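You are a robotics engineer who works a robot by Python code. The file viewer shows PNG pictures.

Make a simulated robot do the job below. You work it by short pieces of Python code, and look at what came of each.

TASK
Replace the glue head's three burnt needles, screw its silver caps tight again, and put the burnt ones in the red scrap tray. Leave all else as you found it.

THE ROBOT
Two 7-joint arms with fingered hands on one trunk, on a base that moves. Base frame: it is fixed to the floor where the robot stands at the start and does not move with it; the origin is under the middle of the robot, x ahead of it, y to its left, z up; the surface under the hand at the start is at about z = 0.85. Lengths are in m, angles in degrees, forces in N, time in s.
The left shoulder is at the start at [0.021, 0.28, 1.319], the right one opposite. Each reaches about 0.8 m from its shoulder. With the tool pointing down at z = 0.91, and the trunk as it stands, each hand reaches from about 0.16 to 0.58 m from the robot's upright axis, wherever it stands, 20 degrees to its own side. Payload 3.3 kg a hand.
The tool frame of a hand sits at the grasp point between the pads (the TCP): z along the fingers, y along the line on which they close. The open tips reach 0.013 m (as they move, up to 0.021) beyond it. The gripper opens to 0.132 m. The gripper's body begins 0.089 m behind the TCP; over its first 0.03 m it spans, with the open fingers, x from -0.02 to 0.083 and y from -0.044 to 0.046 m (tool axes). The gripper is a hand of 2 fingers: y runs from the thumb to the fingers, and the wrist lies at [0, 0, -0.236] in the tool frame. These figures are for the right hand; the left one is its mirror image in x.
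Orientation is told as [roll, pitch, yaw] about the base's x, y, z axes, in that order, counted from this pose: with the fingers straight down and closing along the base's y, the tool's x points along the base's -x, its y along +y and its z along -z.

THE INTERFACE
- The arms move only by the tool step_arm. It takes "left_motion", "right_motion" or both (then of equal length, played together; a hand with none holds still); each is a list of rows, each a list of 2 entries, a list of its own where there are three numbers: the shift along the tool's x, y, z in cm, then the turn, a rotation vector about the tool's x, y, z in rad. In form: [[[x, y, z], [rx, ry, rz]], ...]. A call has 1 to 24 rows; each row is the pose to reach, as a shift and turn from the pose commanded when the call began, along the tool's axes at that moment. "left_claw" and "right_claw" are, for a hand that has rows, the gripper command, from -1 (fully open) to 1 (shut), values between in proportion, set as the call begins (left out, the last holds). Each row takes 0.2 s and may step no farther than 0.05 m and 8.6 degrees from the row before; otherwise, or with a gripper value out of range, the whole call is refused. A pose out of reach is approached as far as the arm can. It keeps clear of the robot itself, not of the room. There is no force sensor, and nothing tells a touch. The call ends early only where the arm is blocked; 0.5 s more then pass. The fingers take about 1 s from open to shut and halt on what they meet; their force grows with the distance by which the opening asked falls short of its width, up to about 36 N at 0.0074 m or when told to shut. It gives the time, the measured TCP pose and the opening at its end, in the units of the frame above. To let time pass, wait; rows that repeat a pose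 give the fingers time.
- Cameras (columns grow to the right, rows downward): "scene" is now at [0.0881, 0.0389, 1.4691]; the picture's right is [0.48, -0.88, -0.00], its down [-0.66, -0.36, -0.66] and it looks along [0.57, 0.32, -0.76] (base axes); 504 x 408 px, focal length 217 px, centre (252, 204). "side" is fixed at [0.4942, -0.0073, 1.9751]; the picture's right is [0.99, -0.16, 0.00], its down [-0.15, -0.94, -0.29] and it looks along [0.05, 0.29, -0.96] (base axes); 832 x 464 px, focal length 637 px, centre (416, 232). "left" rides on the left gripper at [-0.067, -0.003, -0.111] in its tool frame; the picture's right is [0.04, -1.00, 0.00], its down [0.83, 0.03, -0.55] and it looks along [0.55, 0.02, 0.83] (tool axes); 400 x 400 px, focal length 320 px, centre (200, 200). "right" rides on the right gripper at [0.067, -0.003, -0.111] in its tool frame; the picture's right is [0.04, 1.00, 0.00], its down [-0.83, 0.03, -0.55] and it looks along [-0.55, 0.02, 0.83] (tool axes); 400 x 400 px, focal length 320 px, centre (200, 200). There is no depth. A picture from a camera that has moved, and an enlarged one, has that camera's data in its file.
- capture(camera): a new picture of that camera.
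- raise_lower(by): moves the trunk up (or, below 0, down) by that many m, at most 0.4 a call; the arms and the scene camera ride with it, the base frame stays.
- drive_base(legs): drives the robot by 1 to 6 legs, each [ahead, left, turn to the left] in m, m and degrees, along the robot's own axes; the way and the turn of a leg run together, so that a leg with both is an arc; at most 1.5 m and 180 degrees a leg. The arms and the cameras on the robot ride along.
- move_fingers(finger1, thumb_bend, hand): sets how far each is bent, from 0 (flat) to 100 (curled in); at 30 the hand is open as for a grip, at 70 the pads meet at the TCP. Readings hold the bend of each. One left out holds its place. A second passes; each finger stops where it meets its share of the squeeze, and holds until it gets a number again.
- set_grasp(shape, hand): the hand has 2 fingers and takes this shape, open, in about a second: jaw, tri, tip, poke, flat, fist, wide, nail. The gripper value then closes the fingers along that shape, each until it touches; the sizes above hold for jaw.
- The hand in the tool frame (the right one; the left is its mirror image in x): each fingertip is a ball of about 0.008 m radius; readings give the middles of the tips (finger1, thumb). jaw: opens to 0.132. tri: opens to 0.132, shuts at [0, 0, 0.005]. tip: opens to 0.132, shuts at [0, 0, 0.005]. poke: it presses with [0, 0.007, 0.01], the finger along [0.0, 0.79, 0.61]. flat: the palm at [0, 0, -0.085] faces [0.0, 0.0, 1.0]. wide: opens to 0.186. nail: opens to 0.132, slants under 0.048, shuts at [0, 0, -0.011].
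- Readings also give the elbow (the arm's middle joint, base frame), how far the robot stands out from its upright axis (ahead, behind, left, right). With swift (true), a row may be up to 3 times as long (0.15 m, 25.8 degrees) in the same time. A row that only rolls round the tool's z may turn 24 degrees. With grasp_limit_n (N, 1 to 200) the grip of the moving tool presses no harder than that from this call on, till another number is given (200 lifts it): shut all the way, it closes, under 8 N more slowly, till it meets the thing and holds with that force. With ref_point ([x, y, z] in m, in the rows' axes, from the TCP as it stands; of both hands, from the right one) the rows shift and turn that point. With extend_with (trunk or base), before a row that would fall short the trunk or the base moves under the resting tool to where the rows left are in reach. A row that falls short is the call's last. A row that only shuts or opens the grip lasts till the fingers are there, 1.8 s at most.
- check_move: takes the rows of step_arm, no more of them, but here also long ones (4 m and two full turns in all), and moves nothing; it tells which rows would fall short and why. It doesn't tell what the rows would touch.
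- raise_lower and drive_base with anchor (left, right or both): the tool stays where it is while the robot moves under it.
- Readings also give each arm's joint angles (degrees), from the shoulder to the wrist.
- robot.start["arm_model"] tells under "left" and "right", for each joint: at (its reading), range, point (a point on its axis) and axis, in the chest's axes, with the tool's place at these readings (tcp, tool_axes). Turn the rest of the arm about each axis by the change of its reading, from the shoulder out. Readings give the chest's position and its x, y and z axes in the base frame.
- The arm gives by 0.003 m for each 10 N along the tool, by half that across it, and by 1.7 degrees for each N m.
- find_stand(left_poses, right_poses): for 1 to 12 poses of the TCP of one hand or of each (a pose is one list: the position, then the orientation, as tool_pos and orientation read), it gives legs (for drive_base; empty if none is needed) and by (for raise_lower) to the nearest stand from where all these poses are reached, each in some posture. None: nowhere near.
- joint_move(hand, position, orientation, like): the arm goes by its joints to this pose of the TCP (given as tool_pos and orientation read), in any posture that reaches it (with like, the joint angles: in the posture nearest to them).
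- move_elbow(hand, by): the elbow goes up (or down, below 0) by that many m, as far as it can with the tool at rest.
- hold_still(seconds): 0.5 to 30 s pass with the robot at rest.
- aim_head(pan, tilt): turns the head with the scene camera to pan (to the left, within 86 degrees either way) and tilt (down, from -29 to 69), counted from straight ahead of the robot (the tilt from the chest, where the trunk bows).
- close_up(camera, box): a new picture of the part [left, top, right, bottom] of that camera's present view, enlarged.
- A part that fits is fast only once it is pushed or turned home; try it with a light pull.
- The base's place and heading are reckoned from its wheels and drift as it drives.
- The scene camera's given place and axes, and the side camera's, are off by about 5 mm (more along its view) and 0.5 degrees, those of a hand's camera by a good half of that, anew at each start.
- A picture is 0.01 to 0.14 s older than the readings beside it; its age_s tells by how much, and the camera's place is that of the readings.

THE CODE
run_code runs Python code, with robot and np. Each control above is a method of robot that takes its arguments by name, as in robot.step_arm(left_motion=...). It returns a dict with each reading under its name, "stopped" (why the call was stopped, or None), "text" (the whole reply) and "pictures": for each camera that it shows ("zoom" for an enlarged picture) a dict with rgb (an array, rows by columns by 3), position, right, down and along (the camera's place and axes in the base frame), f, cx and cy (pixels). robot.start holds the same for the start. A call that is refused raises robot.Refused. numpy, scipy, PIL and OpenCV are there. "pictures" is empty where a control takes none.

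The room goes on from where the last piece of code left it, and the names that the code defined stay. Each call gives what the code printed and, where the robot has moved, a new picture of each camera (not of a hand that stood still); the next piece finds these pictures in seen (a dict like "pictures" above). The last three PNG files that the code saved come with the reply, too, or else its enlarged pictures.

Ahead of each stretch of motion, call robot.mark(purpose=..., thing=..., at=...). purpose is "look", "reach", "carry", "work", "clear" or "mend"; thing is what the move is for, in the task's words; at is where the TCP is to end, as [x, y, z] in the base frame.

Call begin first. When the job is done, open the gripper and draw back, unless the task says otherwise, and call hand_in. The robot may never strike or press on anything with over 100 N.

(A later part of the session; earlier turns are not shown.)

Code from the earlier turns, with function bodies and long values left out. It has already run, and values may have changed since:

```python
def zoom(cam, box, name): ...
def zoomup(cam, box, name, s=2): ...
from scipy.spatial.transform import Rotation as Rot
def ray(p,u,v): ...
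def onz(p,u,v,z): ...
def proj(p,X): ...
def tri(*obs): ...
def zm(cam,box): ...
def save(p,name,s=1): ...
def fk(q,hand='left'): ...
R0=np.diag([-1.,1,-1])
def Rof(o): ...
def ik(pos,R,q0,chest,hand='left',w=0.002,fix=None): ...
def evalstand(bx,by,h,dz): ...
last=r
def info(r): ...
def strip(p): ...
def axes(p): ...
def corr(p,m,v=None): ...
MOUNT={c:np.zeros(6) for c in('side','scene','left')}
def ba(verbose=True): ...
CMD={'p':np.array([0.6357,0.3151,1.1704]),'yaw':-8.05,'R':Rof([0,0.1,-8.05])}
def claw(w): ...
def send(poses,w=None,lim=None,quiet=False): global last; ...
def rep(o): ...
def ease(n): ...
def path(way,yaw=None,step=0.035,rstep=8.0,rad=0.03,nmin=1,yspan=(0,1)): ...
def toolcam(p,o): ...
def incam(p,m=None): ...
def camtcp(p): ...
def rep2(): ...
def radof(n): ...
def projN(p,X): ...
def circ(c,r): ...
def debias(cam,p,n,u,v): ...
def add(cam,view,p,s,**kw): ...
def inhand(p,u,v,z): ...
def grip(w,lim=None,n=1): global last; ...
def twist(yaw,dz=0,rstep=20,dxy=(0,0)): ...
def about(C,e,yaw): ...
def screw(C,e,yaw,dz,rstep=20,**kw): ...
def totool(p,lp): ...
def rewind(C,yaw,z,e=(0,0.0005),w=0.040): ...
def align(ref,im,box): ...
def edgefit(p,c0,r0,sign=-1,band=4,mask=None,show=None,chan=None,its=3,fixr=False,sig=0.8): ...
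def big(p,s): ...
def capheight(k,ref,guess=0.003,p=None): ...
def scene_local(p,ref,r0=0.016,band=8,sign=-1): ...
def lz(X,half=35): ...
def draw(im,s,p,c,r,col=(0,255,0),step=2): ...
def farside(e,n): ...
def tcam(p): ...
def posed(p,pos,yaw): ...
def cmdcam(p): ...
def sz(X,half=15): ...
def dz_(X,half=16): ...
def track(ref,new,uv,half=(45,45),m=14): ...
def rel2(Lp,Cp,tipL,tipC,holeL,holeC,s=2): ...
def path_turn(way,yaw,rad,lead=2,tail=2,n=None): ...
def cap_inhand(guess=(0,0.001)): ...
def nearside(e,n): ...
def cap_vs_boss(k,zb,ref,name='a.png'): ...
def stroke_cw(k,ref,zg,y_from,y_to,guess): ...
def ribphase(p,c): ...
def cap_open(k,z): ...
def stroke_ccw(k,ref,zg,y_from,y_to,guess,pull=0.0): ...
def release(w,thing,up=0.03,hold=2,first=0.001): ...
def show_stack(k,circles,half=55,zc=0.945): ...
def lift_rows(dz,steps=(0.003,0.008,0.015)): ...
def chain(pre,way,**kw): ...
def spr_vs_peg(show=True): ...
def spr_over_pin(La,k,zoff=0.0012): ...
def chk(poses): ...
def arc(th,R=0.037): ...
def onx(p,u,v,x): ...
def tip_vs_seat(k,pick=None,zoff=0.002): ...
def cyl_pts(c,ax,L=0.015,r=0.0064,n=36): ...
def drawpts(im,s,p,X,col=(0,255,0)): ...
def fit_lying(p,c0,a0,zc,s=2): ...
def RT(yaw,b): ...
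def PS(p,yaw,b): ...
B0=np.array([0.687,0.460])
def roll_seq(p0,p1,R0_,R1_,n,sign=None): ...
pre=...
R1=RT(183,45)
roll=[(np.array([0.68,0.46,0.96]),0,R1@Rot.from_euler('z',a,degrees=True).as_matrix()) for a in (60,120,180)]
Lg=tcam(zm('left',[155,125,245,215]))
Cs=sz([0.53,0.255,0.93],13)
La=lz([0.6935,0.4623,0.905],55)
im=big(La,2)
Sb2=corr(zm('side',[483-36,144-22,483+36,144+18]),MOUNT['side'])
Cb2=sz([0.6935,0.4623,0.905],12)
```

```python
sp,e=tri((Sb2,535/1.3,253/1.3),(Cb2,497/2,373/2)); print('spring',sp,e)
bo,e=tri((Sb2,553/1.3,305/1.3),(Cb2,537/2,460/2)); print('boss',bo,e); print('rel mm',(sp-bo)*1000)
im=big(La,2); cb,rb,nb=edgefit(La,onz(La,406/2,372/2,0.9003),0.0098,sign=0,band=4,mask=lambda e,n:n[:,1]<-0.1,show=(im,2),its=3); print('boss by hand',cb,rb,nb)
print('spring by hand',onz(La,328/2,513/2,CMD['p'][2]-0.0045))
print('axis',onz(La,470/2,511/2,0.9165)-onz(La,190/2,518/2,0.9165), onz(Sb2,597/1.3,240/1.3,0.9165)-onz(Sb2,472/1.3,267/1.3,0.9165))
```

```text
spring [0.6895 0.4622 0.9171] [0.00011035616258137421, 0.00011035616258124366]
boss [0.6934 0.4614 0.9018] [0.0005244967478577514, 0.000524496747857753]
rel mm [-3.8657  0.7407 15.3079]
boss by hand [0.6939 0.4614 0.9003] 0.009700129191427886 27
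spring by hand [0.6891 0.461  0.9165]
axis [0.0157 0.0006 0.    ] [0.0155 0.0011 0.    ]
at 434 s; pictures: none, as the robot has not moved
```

```python
send([((0.690,0.4624,0.918),93),((0.690,0.4624,0.9152),93),((0.690,0.4624,0.9134),93)]); rep2()
La=lz([0.6935,0.4623,0.905],55); save(La,'a.png',2)
Cb2=sz([0.6935,0.4623,0.905],12); save(Cb2,'c.png',2)
Sb2=corr(zm('side',[483-36,144-22,483+36,144+18]),MOUNT['side']); save(Sb2,'b.png',1.3)
```

```text
t 435.7 cmd [0.69   0.4624 0.9134] 93 | err mm [1.  0.1 1.9] ori [-0.4, 0.2, 93.3] w 0.0142 tips [[0.0004, 0.0153, 0.0054], [-0.0003, -0.0131, 0.0039]] q [81.6, 30.5, -145.4, 20.7, -48.5, 49.0, -64.6]
  cam-derived err mm [-0.5 -1.3  2.2] ori [-0.28  0.33 93.31]
at 436 s; pictures: scene, left, side, a.png, c.png, b.png
```

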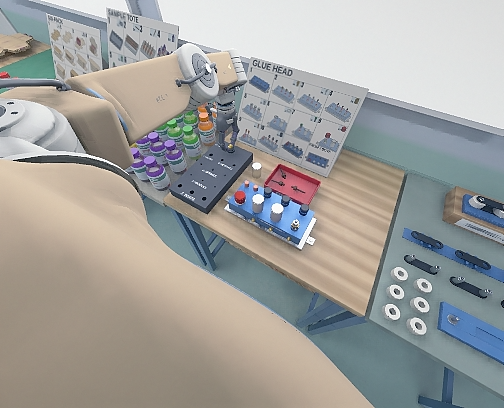

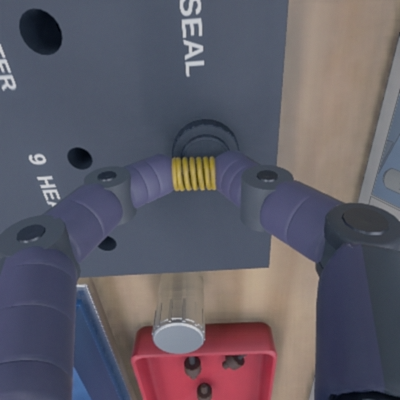

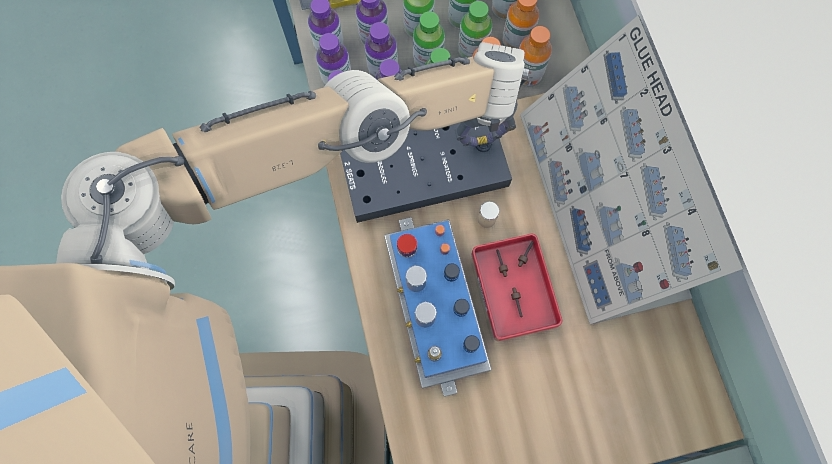

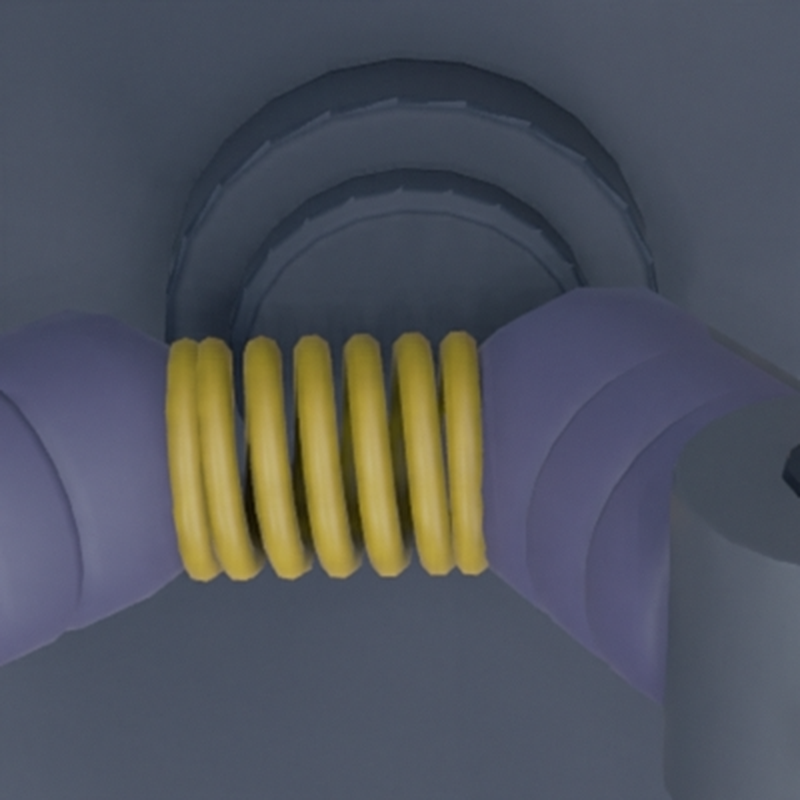

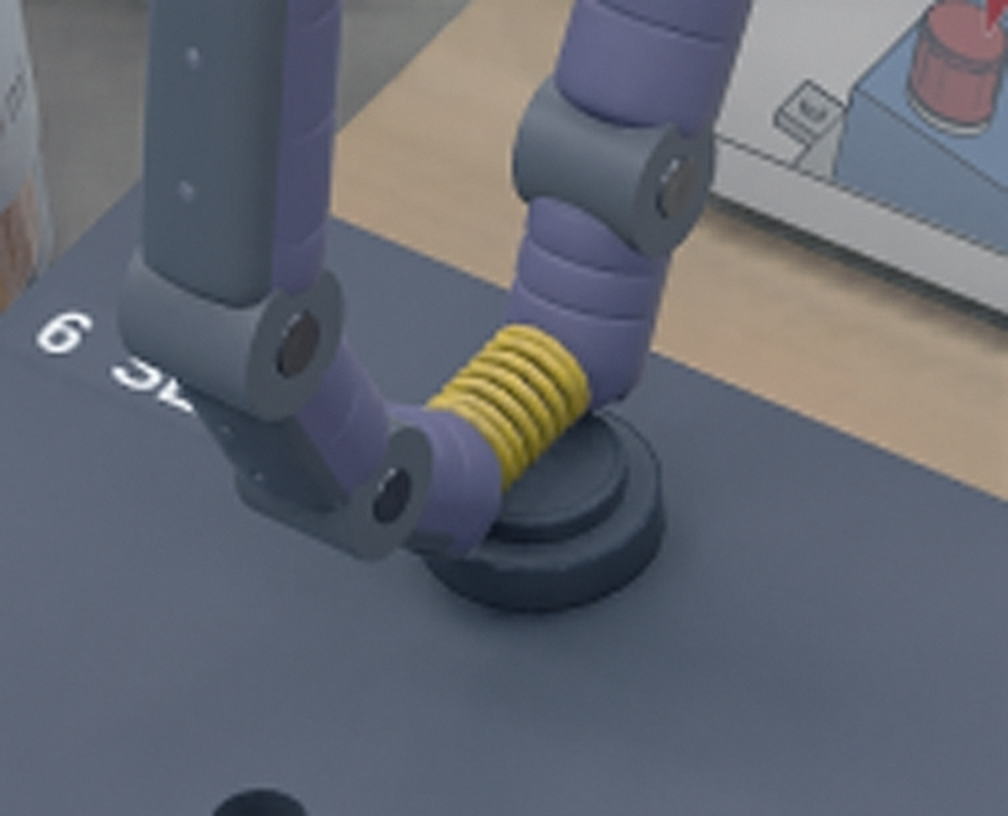

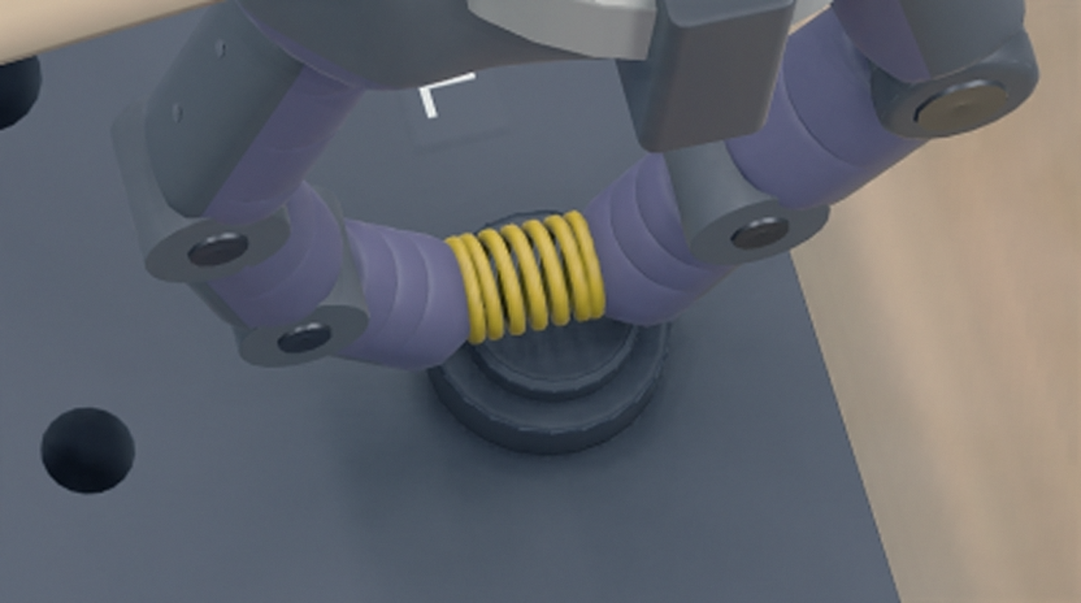

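```python
def boss_rel(Sp,Cp,uS,uC,show=True):
    """spring centre against the boss's top, both cameras shifted onto the boss"""
    return None
sp,e=tri((Sb2,528/1.3,277/1.3),(Cb2,503/2,410/2)); print('spring',sp,e)
bo,e=tri((Sb2,553/1.3,305/1.3),(Cb2,541/2,454/2)); print('boss',bo,e); print('rel mm',(sp-bo)*1000)
# hand + side
im=big(La,2); cb,rb,nb=edgefit(La,onz(La,409/2,355/2,0.8985),0.0098,sign=0,band=4,mask=lambda e,n:n[:,1]<-0.3,show=(im,2),its=3); print('boss by hand',cb,rb,nb)
ub=proj(La,cb)
sp2,e=tri((Sb2,528/1.3,277/1.3),(La,328/2,455/2)); bo2,e2=tri((Sb2,553/1.3,305/1.3),(La,*ub)); print('rel hand+side',(sp2-bo2)*1000,e,e2)
im2=big(Sb2,1.3); draw(im2,1.3,Sb2,onz(Sb2,553/1.3,305/1.3,0.9005),0.0097); draw(im2,1.3,Sb2,[0.6935,0.4623,0.9001],0.0097,col=(255,0,0)); save(im2,'b.png'); save(im,'a.png')
```

```text
spring [0.6892 0.462  0.911 ] [1.9399558415100454e-05, 1.9399558415094264e-05]
boss [0.6934 0.4614 0.9018] [0.0005583821711499877, 0.0005583821711502569]
rel mm [-4.223   0.6401  9.2018]
boss by hand [0.6941 0.461  0.8985] 0.010164969412563495 26
rel hand+side [-4.5446 -0.2697 10.0906] [2.453387725045227e-05, 2.4533877250692563e-05] [0.0003529463168064768, 0.0003529463168063705]
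at 436 s; pictures: b.png, a.png
```

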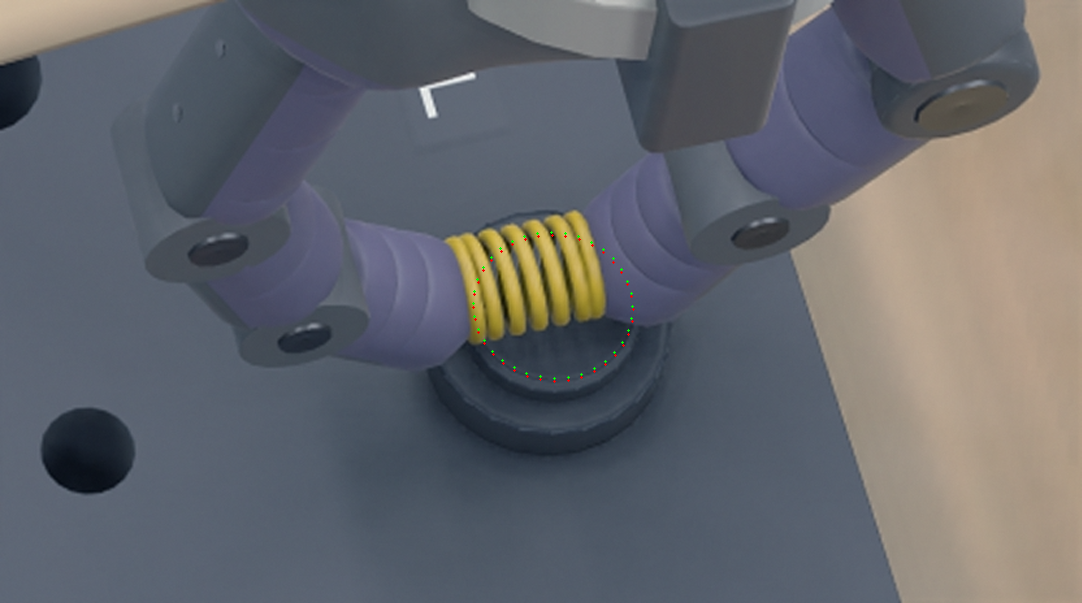

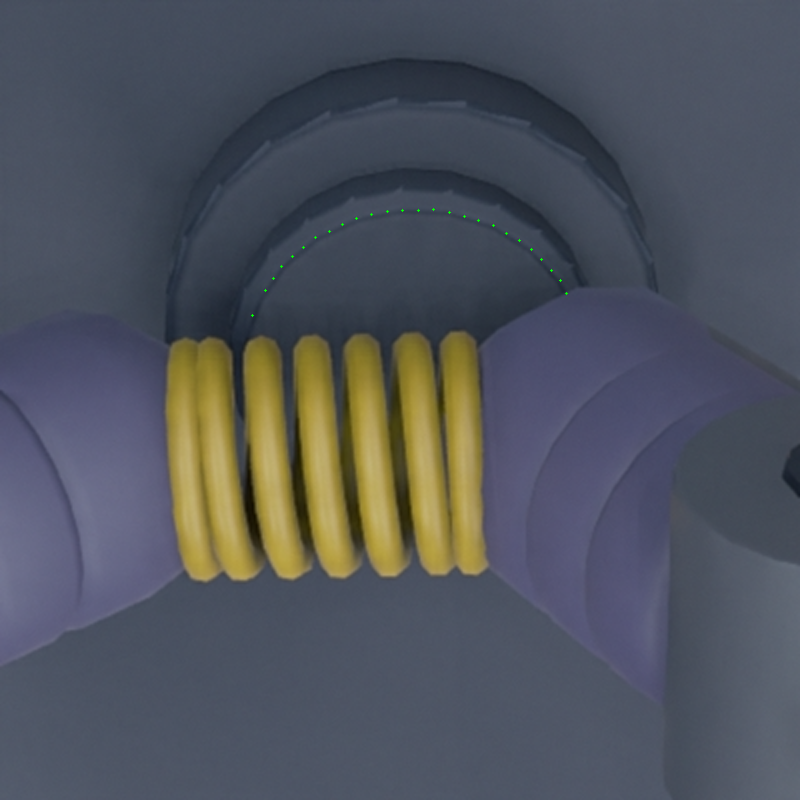

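```python
send([((0.690,0.4625,0.9112),93)]); rep2()
p0=CMD['p'].copy()
send([(p0,93),(p0+[0,0,0.0003],93)],w=0.026)
La=lz([0.6935,0.4623,0.905],55); save(La,'a.png',2)
Cb2=sz([0.6935,0.4623,0.905],12); save(Cb2,'c.png',2)
Sb2=corr(zm('side',[483-36,144-22,483+36,144+18]),MOUNT['side']); save(Sb2,'b.png',1.3)
```

```text
t 436.4 cmd [0.69   0.4625 0.9112] 93 | err mm [-0.3  1.4  2.8] ori [-0.4, 0.2, 93.3] w 0.0142 tips [[0.0004, 0.0153, 0.0054], [-0.0003, -0.0131, 0.0039]] q [81.5, 30.8, -144.6, 21.1, -48.9, 48.3, -65.2]
  cam-derived err mm [-1.7  0.7  1.6] ori [-0.42  0.24 93.19]
t 438.0 cmd [0.69   0.4625 0.9115] 93 | err mm [-0.2  1.2  2.1] ori [-0.4, 0.2, 93.3] w 0.0256 tips [[-0.0007, 0.0202, 0.0052], [0.0009, -0.0212, 0.0045]] q [81.4, 30.6, -145.1, 20.9, -48.5, 48.7, -64.7]
at 438 s; pictures: scene, left, side, a.png, c.png, b.png
```

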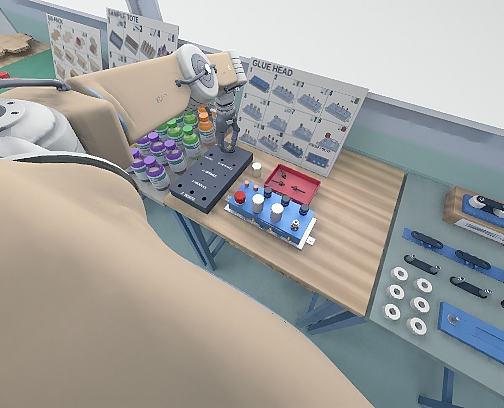

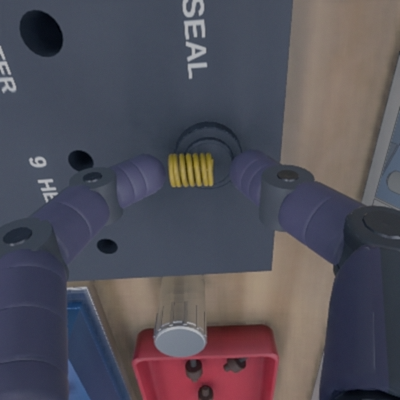

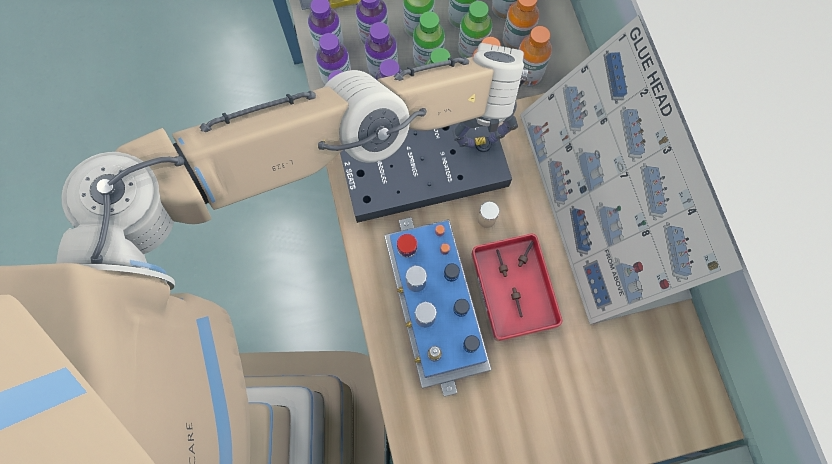

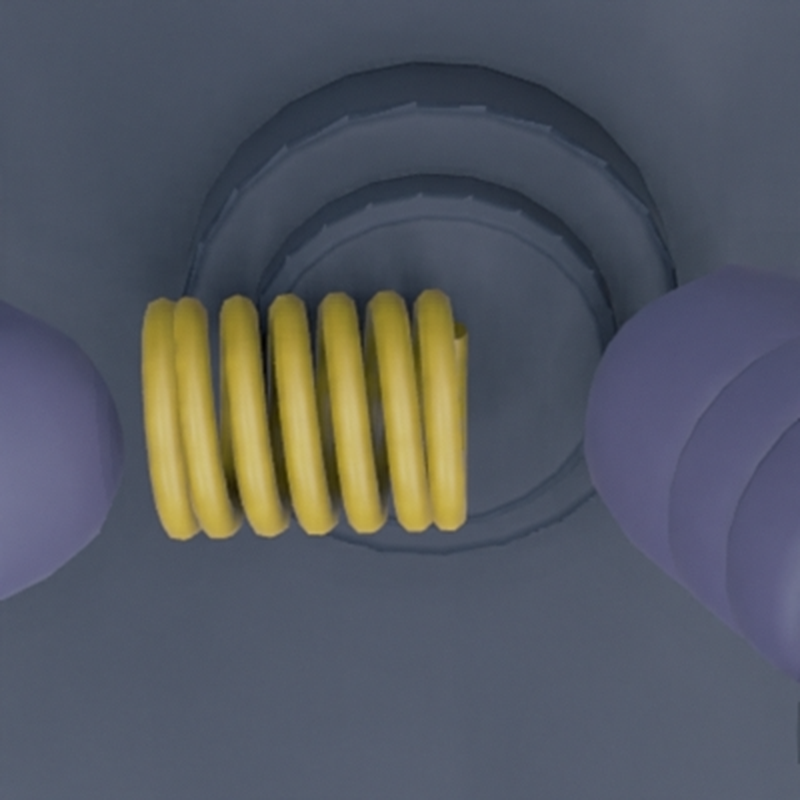

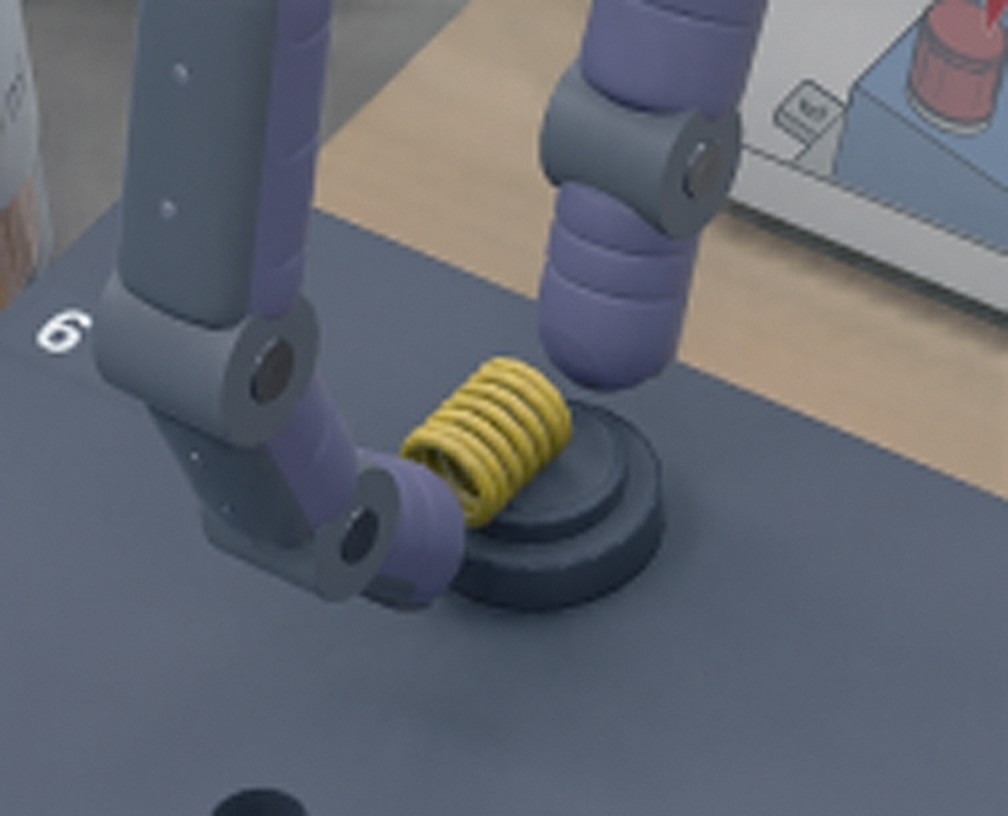

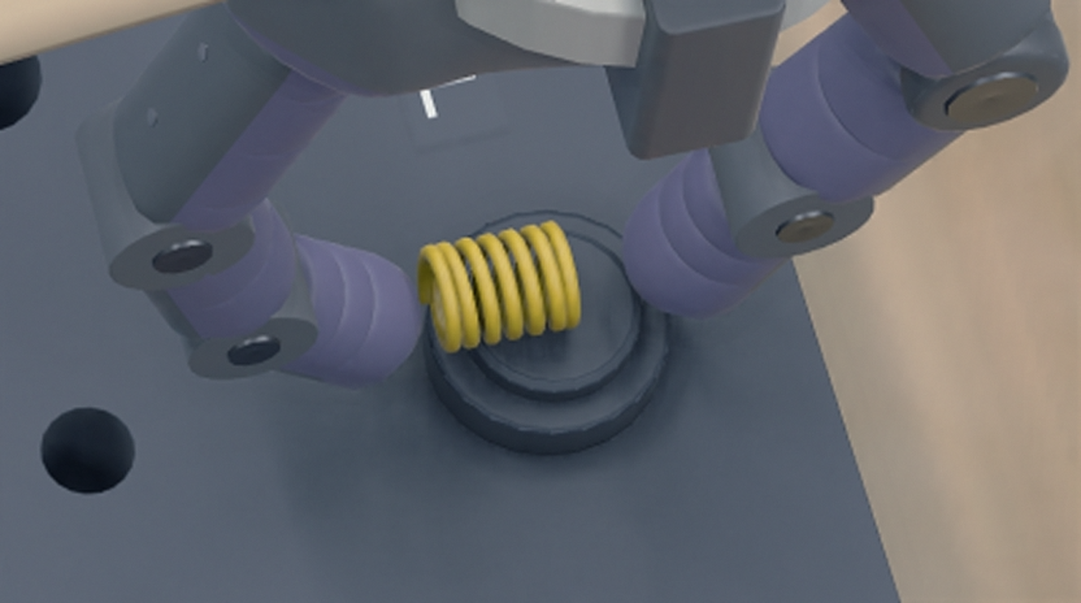

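```python
zt=0.9003
xs,im=fit_lying(Sb2,onz(Sb2,500/1.3,286/1.3,zt+0.0064),4,zt+0.0064,s=1.3)
SPR=np.array([xs[0],xs[1],zt+0.0064]); ax=np.degrees(xs[2]); print(SPR,ax,tri((Sb2,500/1.3,286/1.3),(Cb2,486/2,443/2)))
def slerp_rows(way,Rend,yaw,rad,lead=0,tail=0,step=0.03,maxdeg=8.3):
    Rs=CMD['R'].copy(); rv=Rot.from_matrix(Rs.T@Rend).as_rotvec(); m=int(np.ceil(np.degrees(np.linalg.norm(rv))/maxdeg))
    pp=path(way,rad=rad,nmin=m+lead+tail,step=step); N=len(pp)
    return [(p,yaw,Rs@Rot.from_rotvec(rv*np.clip((i+1-lead)/(N-lead-tail),0,1)).as_matrix()) for i,(p,_) in enumerate(pp)]
YG=180+ax; RG=RT(YG,45); dirx=np.array([np.cos(xs[2]),np.sin(xs[2]),0])
ball=SPR-0.0015*dirx+[0.0005,0.0,0]
TG=ball-0.0045*RG[:,2]; print('TCP goal',TG)
p0=CMD['p'].copy()
pre=[(p0+[-0.0008,0,0.003],93),(p0+[-0.001,0,0.010],93),(p0+[-0.001,0,0.020],93)]
keep=CMD['p'].copy(); CMD['p']=pre[-1][0]
rows=slerp_rows([p0+[-0.010,0,0.036],TG-0.038*RG[:,2],TG-0.018*RG[:,2]],RG,YG,[0.01,0.012],tail=1); CMD['p']=keep
for r in rows: print(np.round(r[0],4))
print(chk(pre+rows)[:300])
```

```text
spring centre [0.6864 0.4632] axis deg 3.0 L,r mm [16.7   6.57] rms 1.54
[0.6864 0.4632 0.9067] 2.9787870451251233 (array([0.6863, 0.4628, 0.9076]), [0.00013271800475577763, 0.00013271800475578803])
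TCP goal [0.6822 0.463  0.9099]
[0.6878 0.4625 0.9337]
[0.6861 0.4625 0.9366]
[0.6841 0.4625 0.9401]
[0.6809 0.4625 0.9433]
[0.6761 0.4623 0.9447]
[0.6709 0.4622 0.9435]
[0.6659 0.462  0.9413]
[0.6616 0.4618 0.9383]
[0.6604 0.4618 0.9336]
[0.6626 0.462  0.9296]
[0.6654 0.4621 0.9267]
[0.6677 0.4622 0.9244]
[0.6695 0.4623 0.9226]
every row is in reach
left fingertips at the last pose, as now bent (base frame): [[0.674, 0.442, 0.921], [0.671, 0.484, 0.921]]
at 438 s; pictures: scene, side
```

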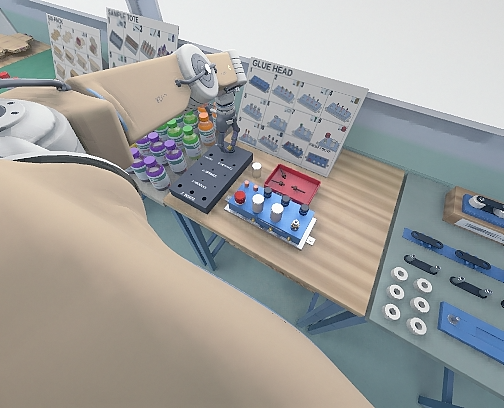

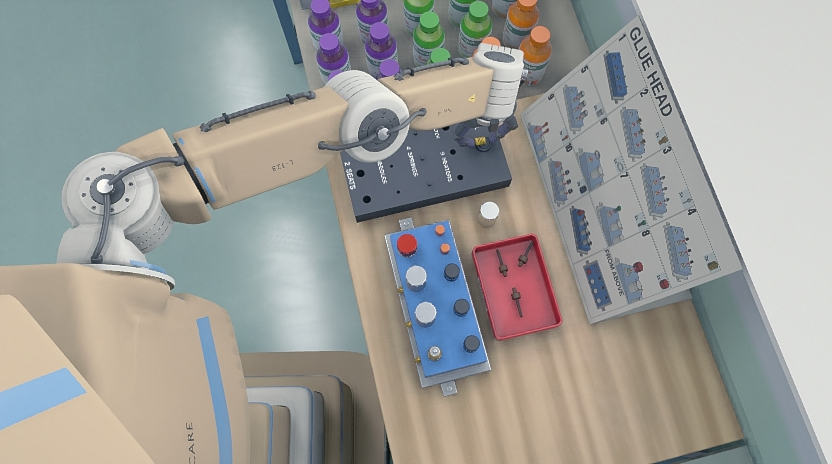

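```python
robot.mark(purpose="mend", thing="third spring, new grip across its middle", at=[float(v) for v in TG])
send(pre+rows)
def cmdcamR(p):
    c=tcam(p); R=CMD['R']; q=dict(c)
    q.update(position=CMD['p']+[0,0,0.0004]+R@c['position'],right=R@c['right'],down=R@c['down'],along=R@c['along']); return q
La=cmdcamR(zm('left',[130,110,270,250])); im=big(La,2)
drawpts(im,2,La,cyl_pts(SPR,dirx,0.0160,0.0064)); save(im,'a.png')
Cb2=sz([0.685,0.4623,0.91],14); save(Cb2,'c.png',2)
Sb2=corr(zm('side',[483-40,144-22,483+32,144+18]),MOUNT['side']); save(Sb2,'b.png',1.3)
```

```text
t 440.5 cmd [0.6695 0.4623 0.9226] 183.0 | err mm [16.8  2.2 17.2] ori [-5.9, 8.4, 110.2] w 0.0257 tips [[-0.0007, 0.0202, 0.0052], [0.0009, -0.0212, 0.0045]] q [78.5, 36.3, -70.4, 0.0, -75.8, -2.9, -101.1]
at 441 s; pictures: scene, left, side, a.png, c.png, b.png
```

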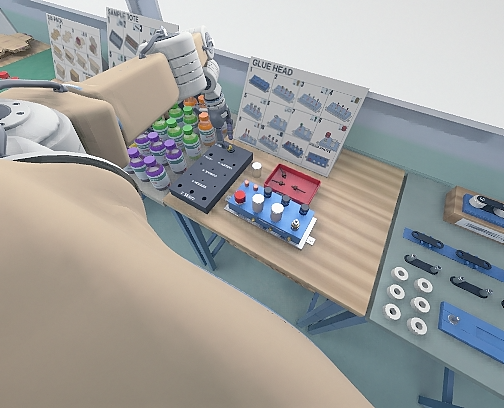

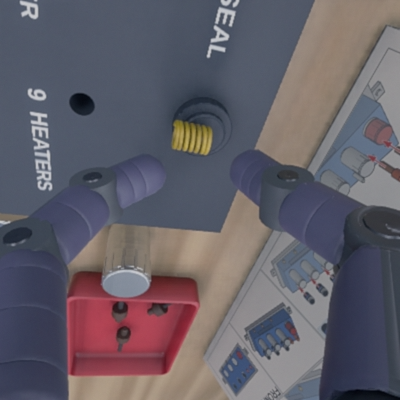

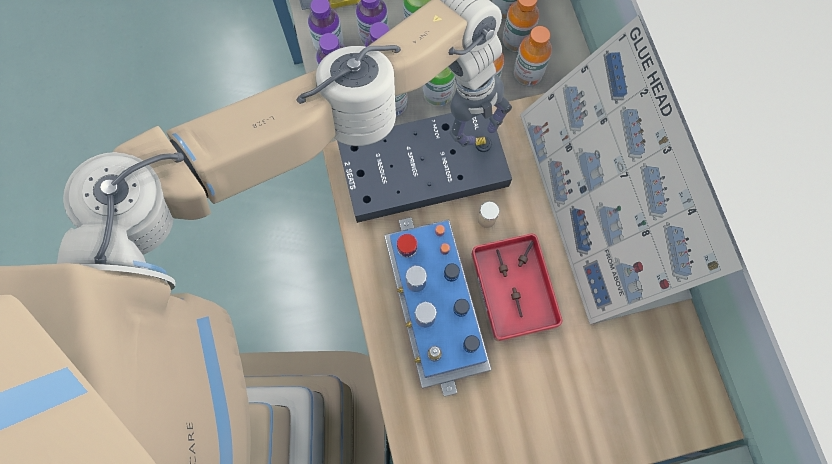

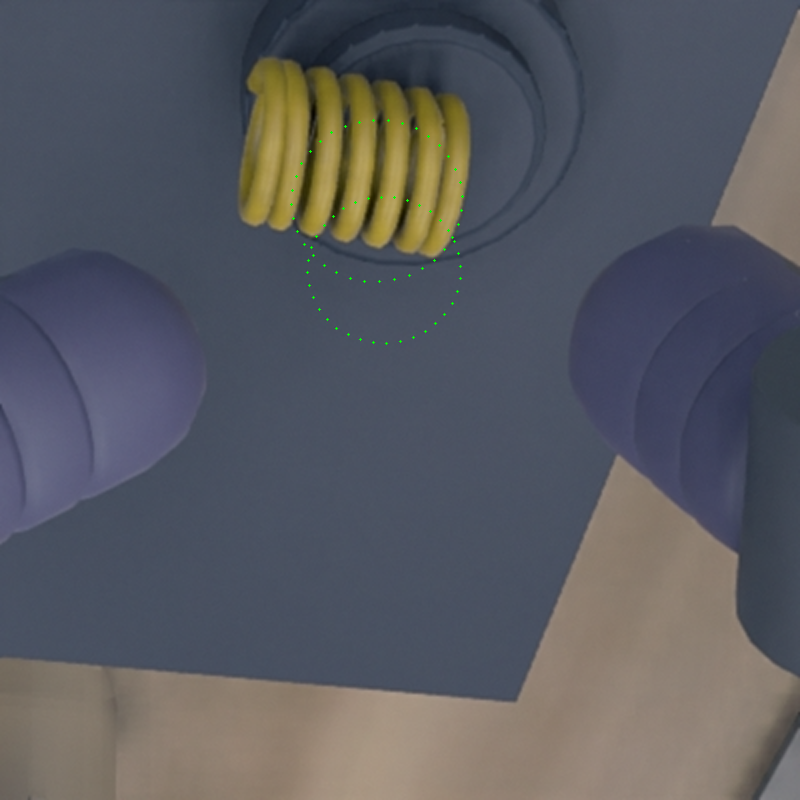

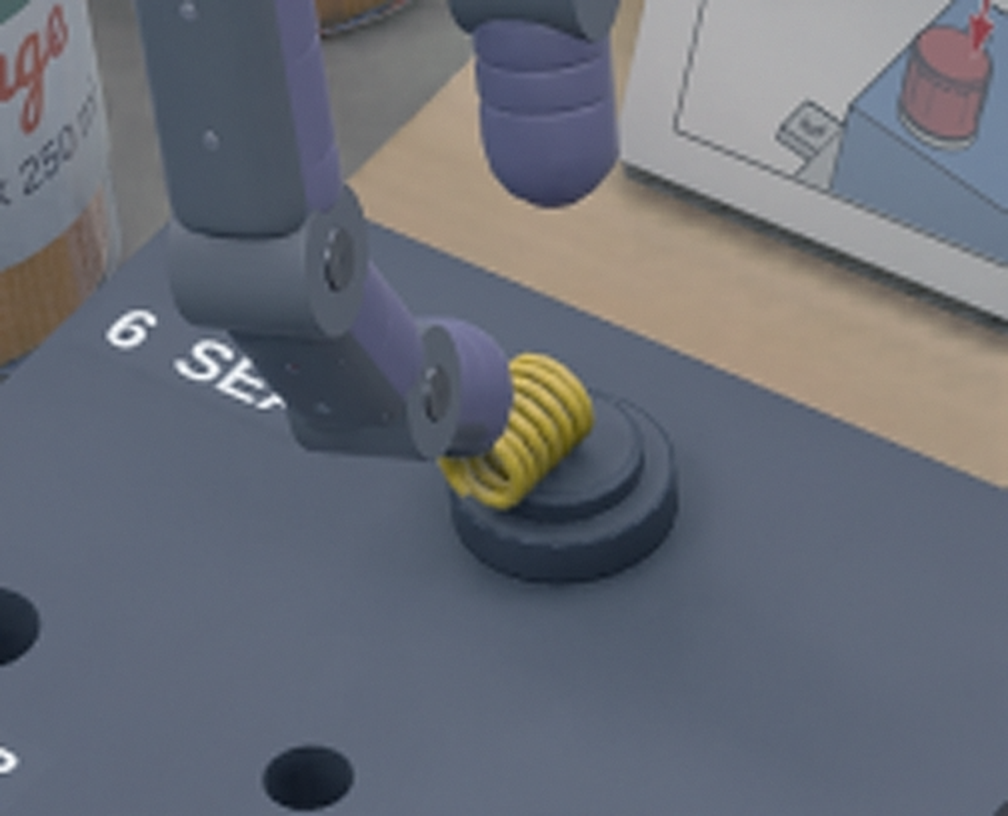

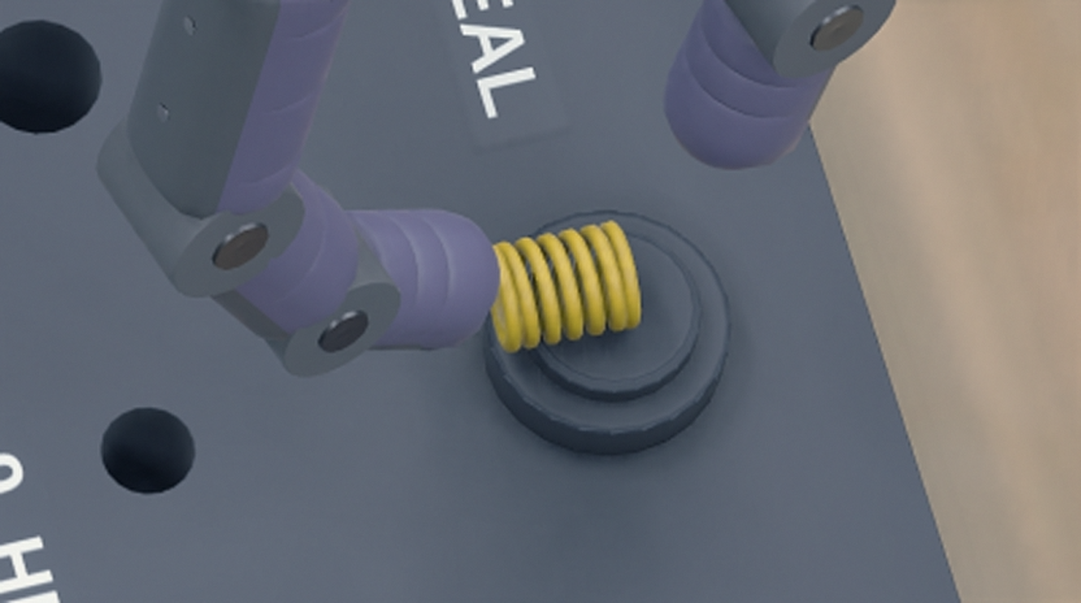

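```python
print(last['text'])
print(robot.check_move(left_motion=[[[0,0,0],[0,0,0]]])['text'])
```

```text
t: 440.5
left_tool_pos: [0.6863, 0.4645, 0.9398]
left_orientation: [-5.9, 8.4, 110.2]
left_width: 0.0257
left_shape: jaw
left_bend: [62.0, 62.0]
left_fingertips: [[-0.0007, 0.0202, 0.0052], [0.0009, -0.0212, 0.0045]]
left_joint angles: [78.5, 36.3, -70.4, 0.0, -75.8, -2.9, -101.1]
left_elbow: [0.476, 0.3787, 1.2841]
left hand out of reach, approached as far as the arm can: row 6 (row 6: joint 4 at its end (1 is at the shoulder); short by 0.003 m and 4.0 degrees)
right_tool_pos: [0.5404, -0.5002, 1.1634]
right_orientation: [-0.1, 0.2, -8.0]
right_width: 0.1321
right_shape: jaw
right_bend: [30.0, 30.0]
right_fingertips: [[0.0001, 0.0729, 0.005], [0.0004, -0.0741, 0.0045]]
right_joint angles: [131.8, 2.5, 136.5, 76.2, 51.8, 51.0, 101.2]
right_elbow: [0.3591, -0.3545, 1.5003]
left joints allow a turn about the tool's z of: [80.0, -270.0]
trunk travel left (down, up): [-0.605, 0.156]
robot x, y, heading: [0.1535, -0.0119, -8.1]
stands out: [0.517, 0.292, 0.64, 0.516]
chest position: [0.1597, -0.0105, 1.3244]
chest axes: [[0.9904, -0.1376, -0.0088], [0.1376, 0.9905, -0.0007], [0.0088, -0.0005, 1.0]]
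head pan, tilt: [44.1, 55.1]
every row is in reach
left fingertips at the last pose, as now bent (base frame): [[0.667, 0.455, 0.933], [0.706, 0.47, 0.937]]
at 441 s; pictures: scene, side
```

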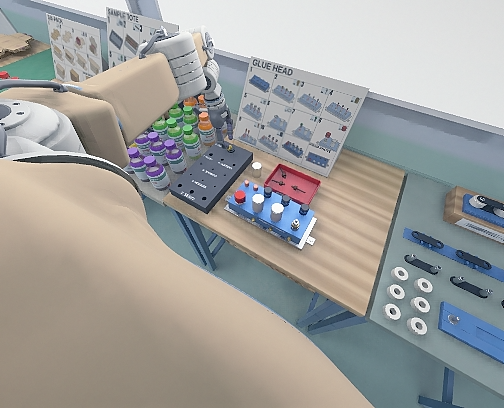

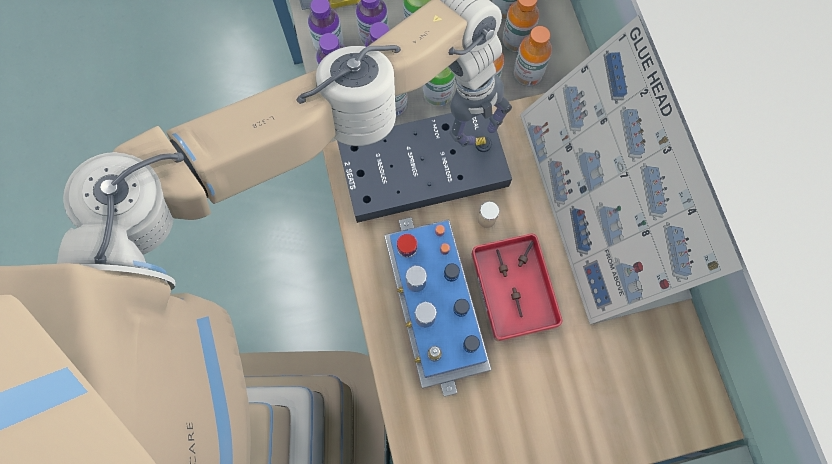

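```python
import re,json
def tips_at(row):
    t=robot.check_move(left_motion=[row])['text']; return np.array(json.loads(re.search(r'\(base frame\): (\[\[.*\]\])',t).group(1)))
def resync():
    cols=[]; mids=[]
    for j in range(3):
        e=[0,0,0]; e[j]=150.; a=tips_at([e,[0,0,0]]); e[j]=-150.; b=tips_at([e,[0,0,0]])
        cols.append((a-b).mean(0)/3.0); mids.append((a+b).mean(0)/2)
    U,_,Vt=np.linalg.svd(np.array(cols).T); R=U@Vt
    # tips turned half round about each axis give the TCP itself
    t0=tips_at([[0,0,0],[0,0,0]]).mean(0); tx=tips_at([[0,0,0],[np.pi*0.9999,0,0]]).mean(0); ty=tips_at([[0,0,0],[0,np.pi*0.9999,0]]).mean(0); tz=tips_at([[0,0,0],[0,0,np.pi*0.9999]]).mean(0)
    p=(np.mean(mids+[t0],0)+tx+ty+tz)/4
    return p,R
p,R=resync(); print(p,Rot.from_matrix(R@R0.T).as_euler('xyz',degrees=True))
CMD['p']=p; CMD['R']=R; CMD['yaw']=110.
def multi(keys,maxdeg=8.3,step=0.03):
    out=[]; p0=CMD['p'].copy(); Ra=CMD['R'].copy()
    for p1,y,Rb in keys:
        rv=Rot.from_matrix(Ra.T@Rb).as_rotvec(); n=max(1,int(np.ceil(np.degrees(np.linalg.norm(rv))/maxdeg)),int(np.ceil(np.linalg.norm(p1-p0)/step)))
        out+=[(p0+(p1-p0)*s,y,Ra@Rot.from_rotvec(rv*s).as_matrix()) for s in np.arange(1,n+1)/n]; p0=np.array(p1); Ra=Rb
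    return out
rows=multi([PS((0.668,0.458,0.95),115,6),PS((0.648,0.455,0.957),150,14),(TG-0.045*RG[:,2],YG,RT(YG,38)),(TG-0.03*RG[:,2],YG,RG),(TG-0.018*RG[:,2],YG,RG)])
print(len(rows)); print(chk(rows)[:400])
# wrist distance from the shoulder along the rows
sh=np.array([0.213,0.263,1.324])
print([round(float(np.linalg.norm(r[0]-0.236*r[2][:,2]-sh)),3) for r in rows], round(float(np.linalg.norm(CMD['p']-0.236*CMD['R'][:,2]-sh)),3))
```

```text
[0.686  0.4631 0.94  ] [ -5.9874   8.3826 110.3654]
13
every row is in reach
left fingertips at the last pose, as now bent (base frame): [[0.674, 0.442, 0.919], [0.672, 0.484, 0.919]]
[0.514, 0.505, 0.496, 0.486, 0.476, 0.465, 0.45, 0.435, 0.422, 0.41, 0.401, 0.408, 0.419] 0.515
at 441 s; pictures: scene, side
```

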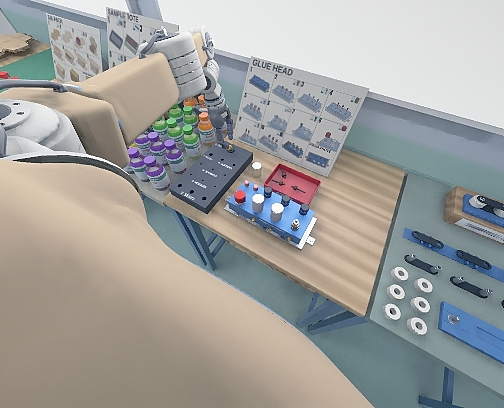

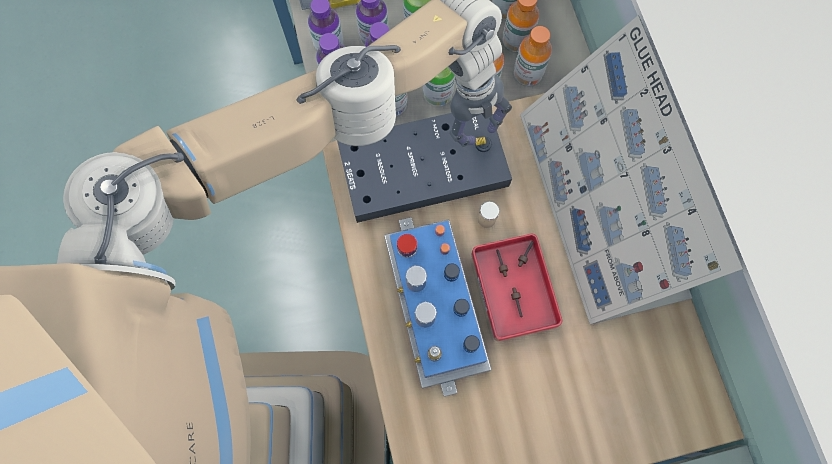

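```python
_send0=send
def send(poses,w=None,lim=None,quiet=False):
    out=None
    for k in range(0,len(poses),24):
        out=_send0(poses[k:k+24],w=w if k==0 else None,lim=lim if k==0 else None,quiet=quiet)
        if 'out of reach' in out['text']:
            print([l for l in out['text'].split('\n') if 'out of reach' in l]); CMD['p'],CMD['R']=resync(); raise RuntimeError('fell short')
    return out
send(rows)
print(Rot.from_matrix(CMD['R']@R0.T).as_euler('xyz',degrees=True),last['left_elbow'])
La=cmdcamR(zm('left',[130,110,270,250])); im=big(La,2)
drawpts(im,2,La,cyl_pts(SPR,dirx,0.0160,0.0064)); save(im,'a.png')
Cb2=sz([0.685,0.4623,0.91],14); save(Cb2,'c.png',2)
Sb2=corr(zm('side',[483-40,144-22,483+32,144+18]),MOUNT['side']); save(Sb2,'b.png',1.3)
```

```text
t 444.6 cmd [0.6695 0.4623 0.9226] 183.0 | err mm [0.9 0.6 0.1] ori [-0.1, 44.7, -176.9] w 0.0257 tips [[-0.0007, 0.0202, 0.0052], [0.0009, -0.0212, 0.0045]] q [38.0, 78.6, -76.0, 96.5, -7.5, -25.5, 7.4]
[   0.       45.     -177.0212] [0.3062, 0.5341, 1.2619]
at 445 s; pictures: scene, left, side, a.png, c.png, b.png
```

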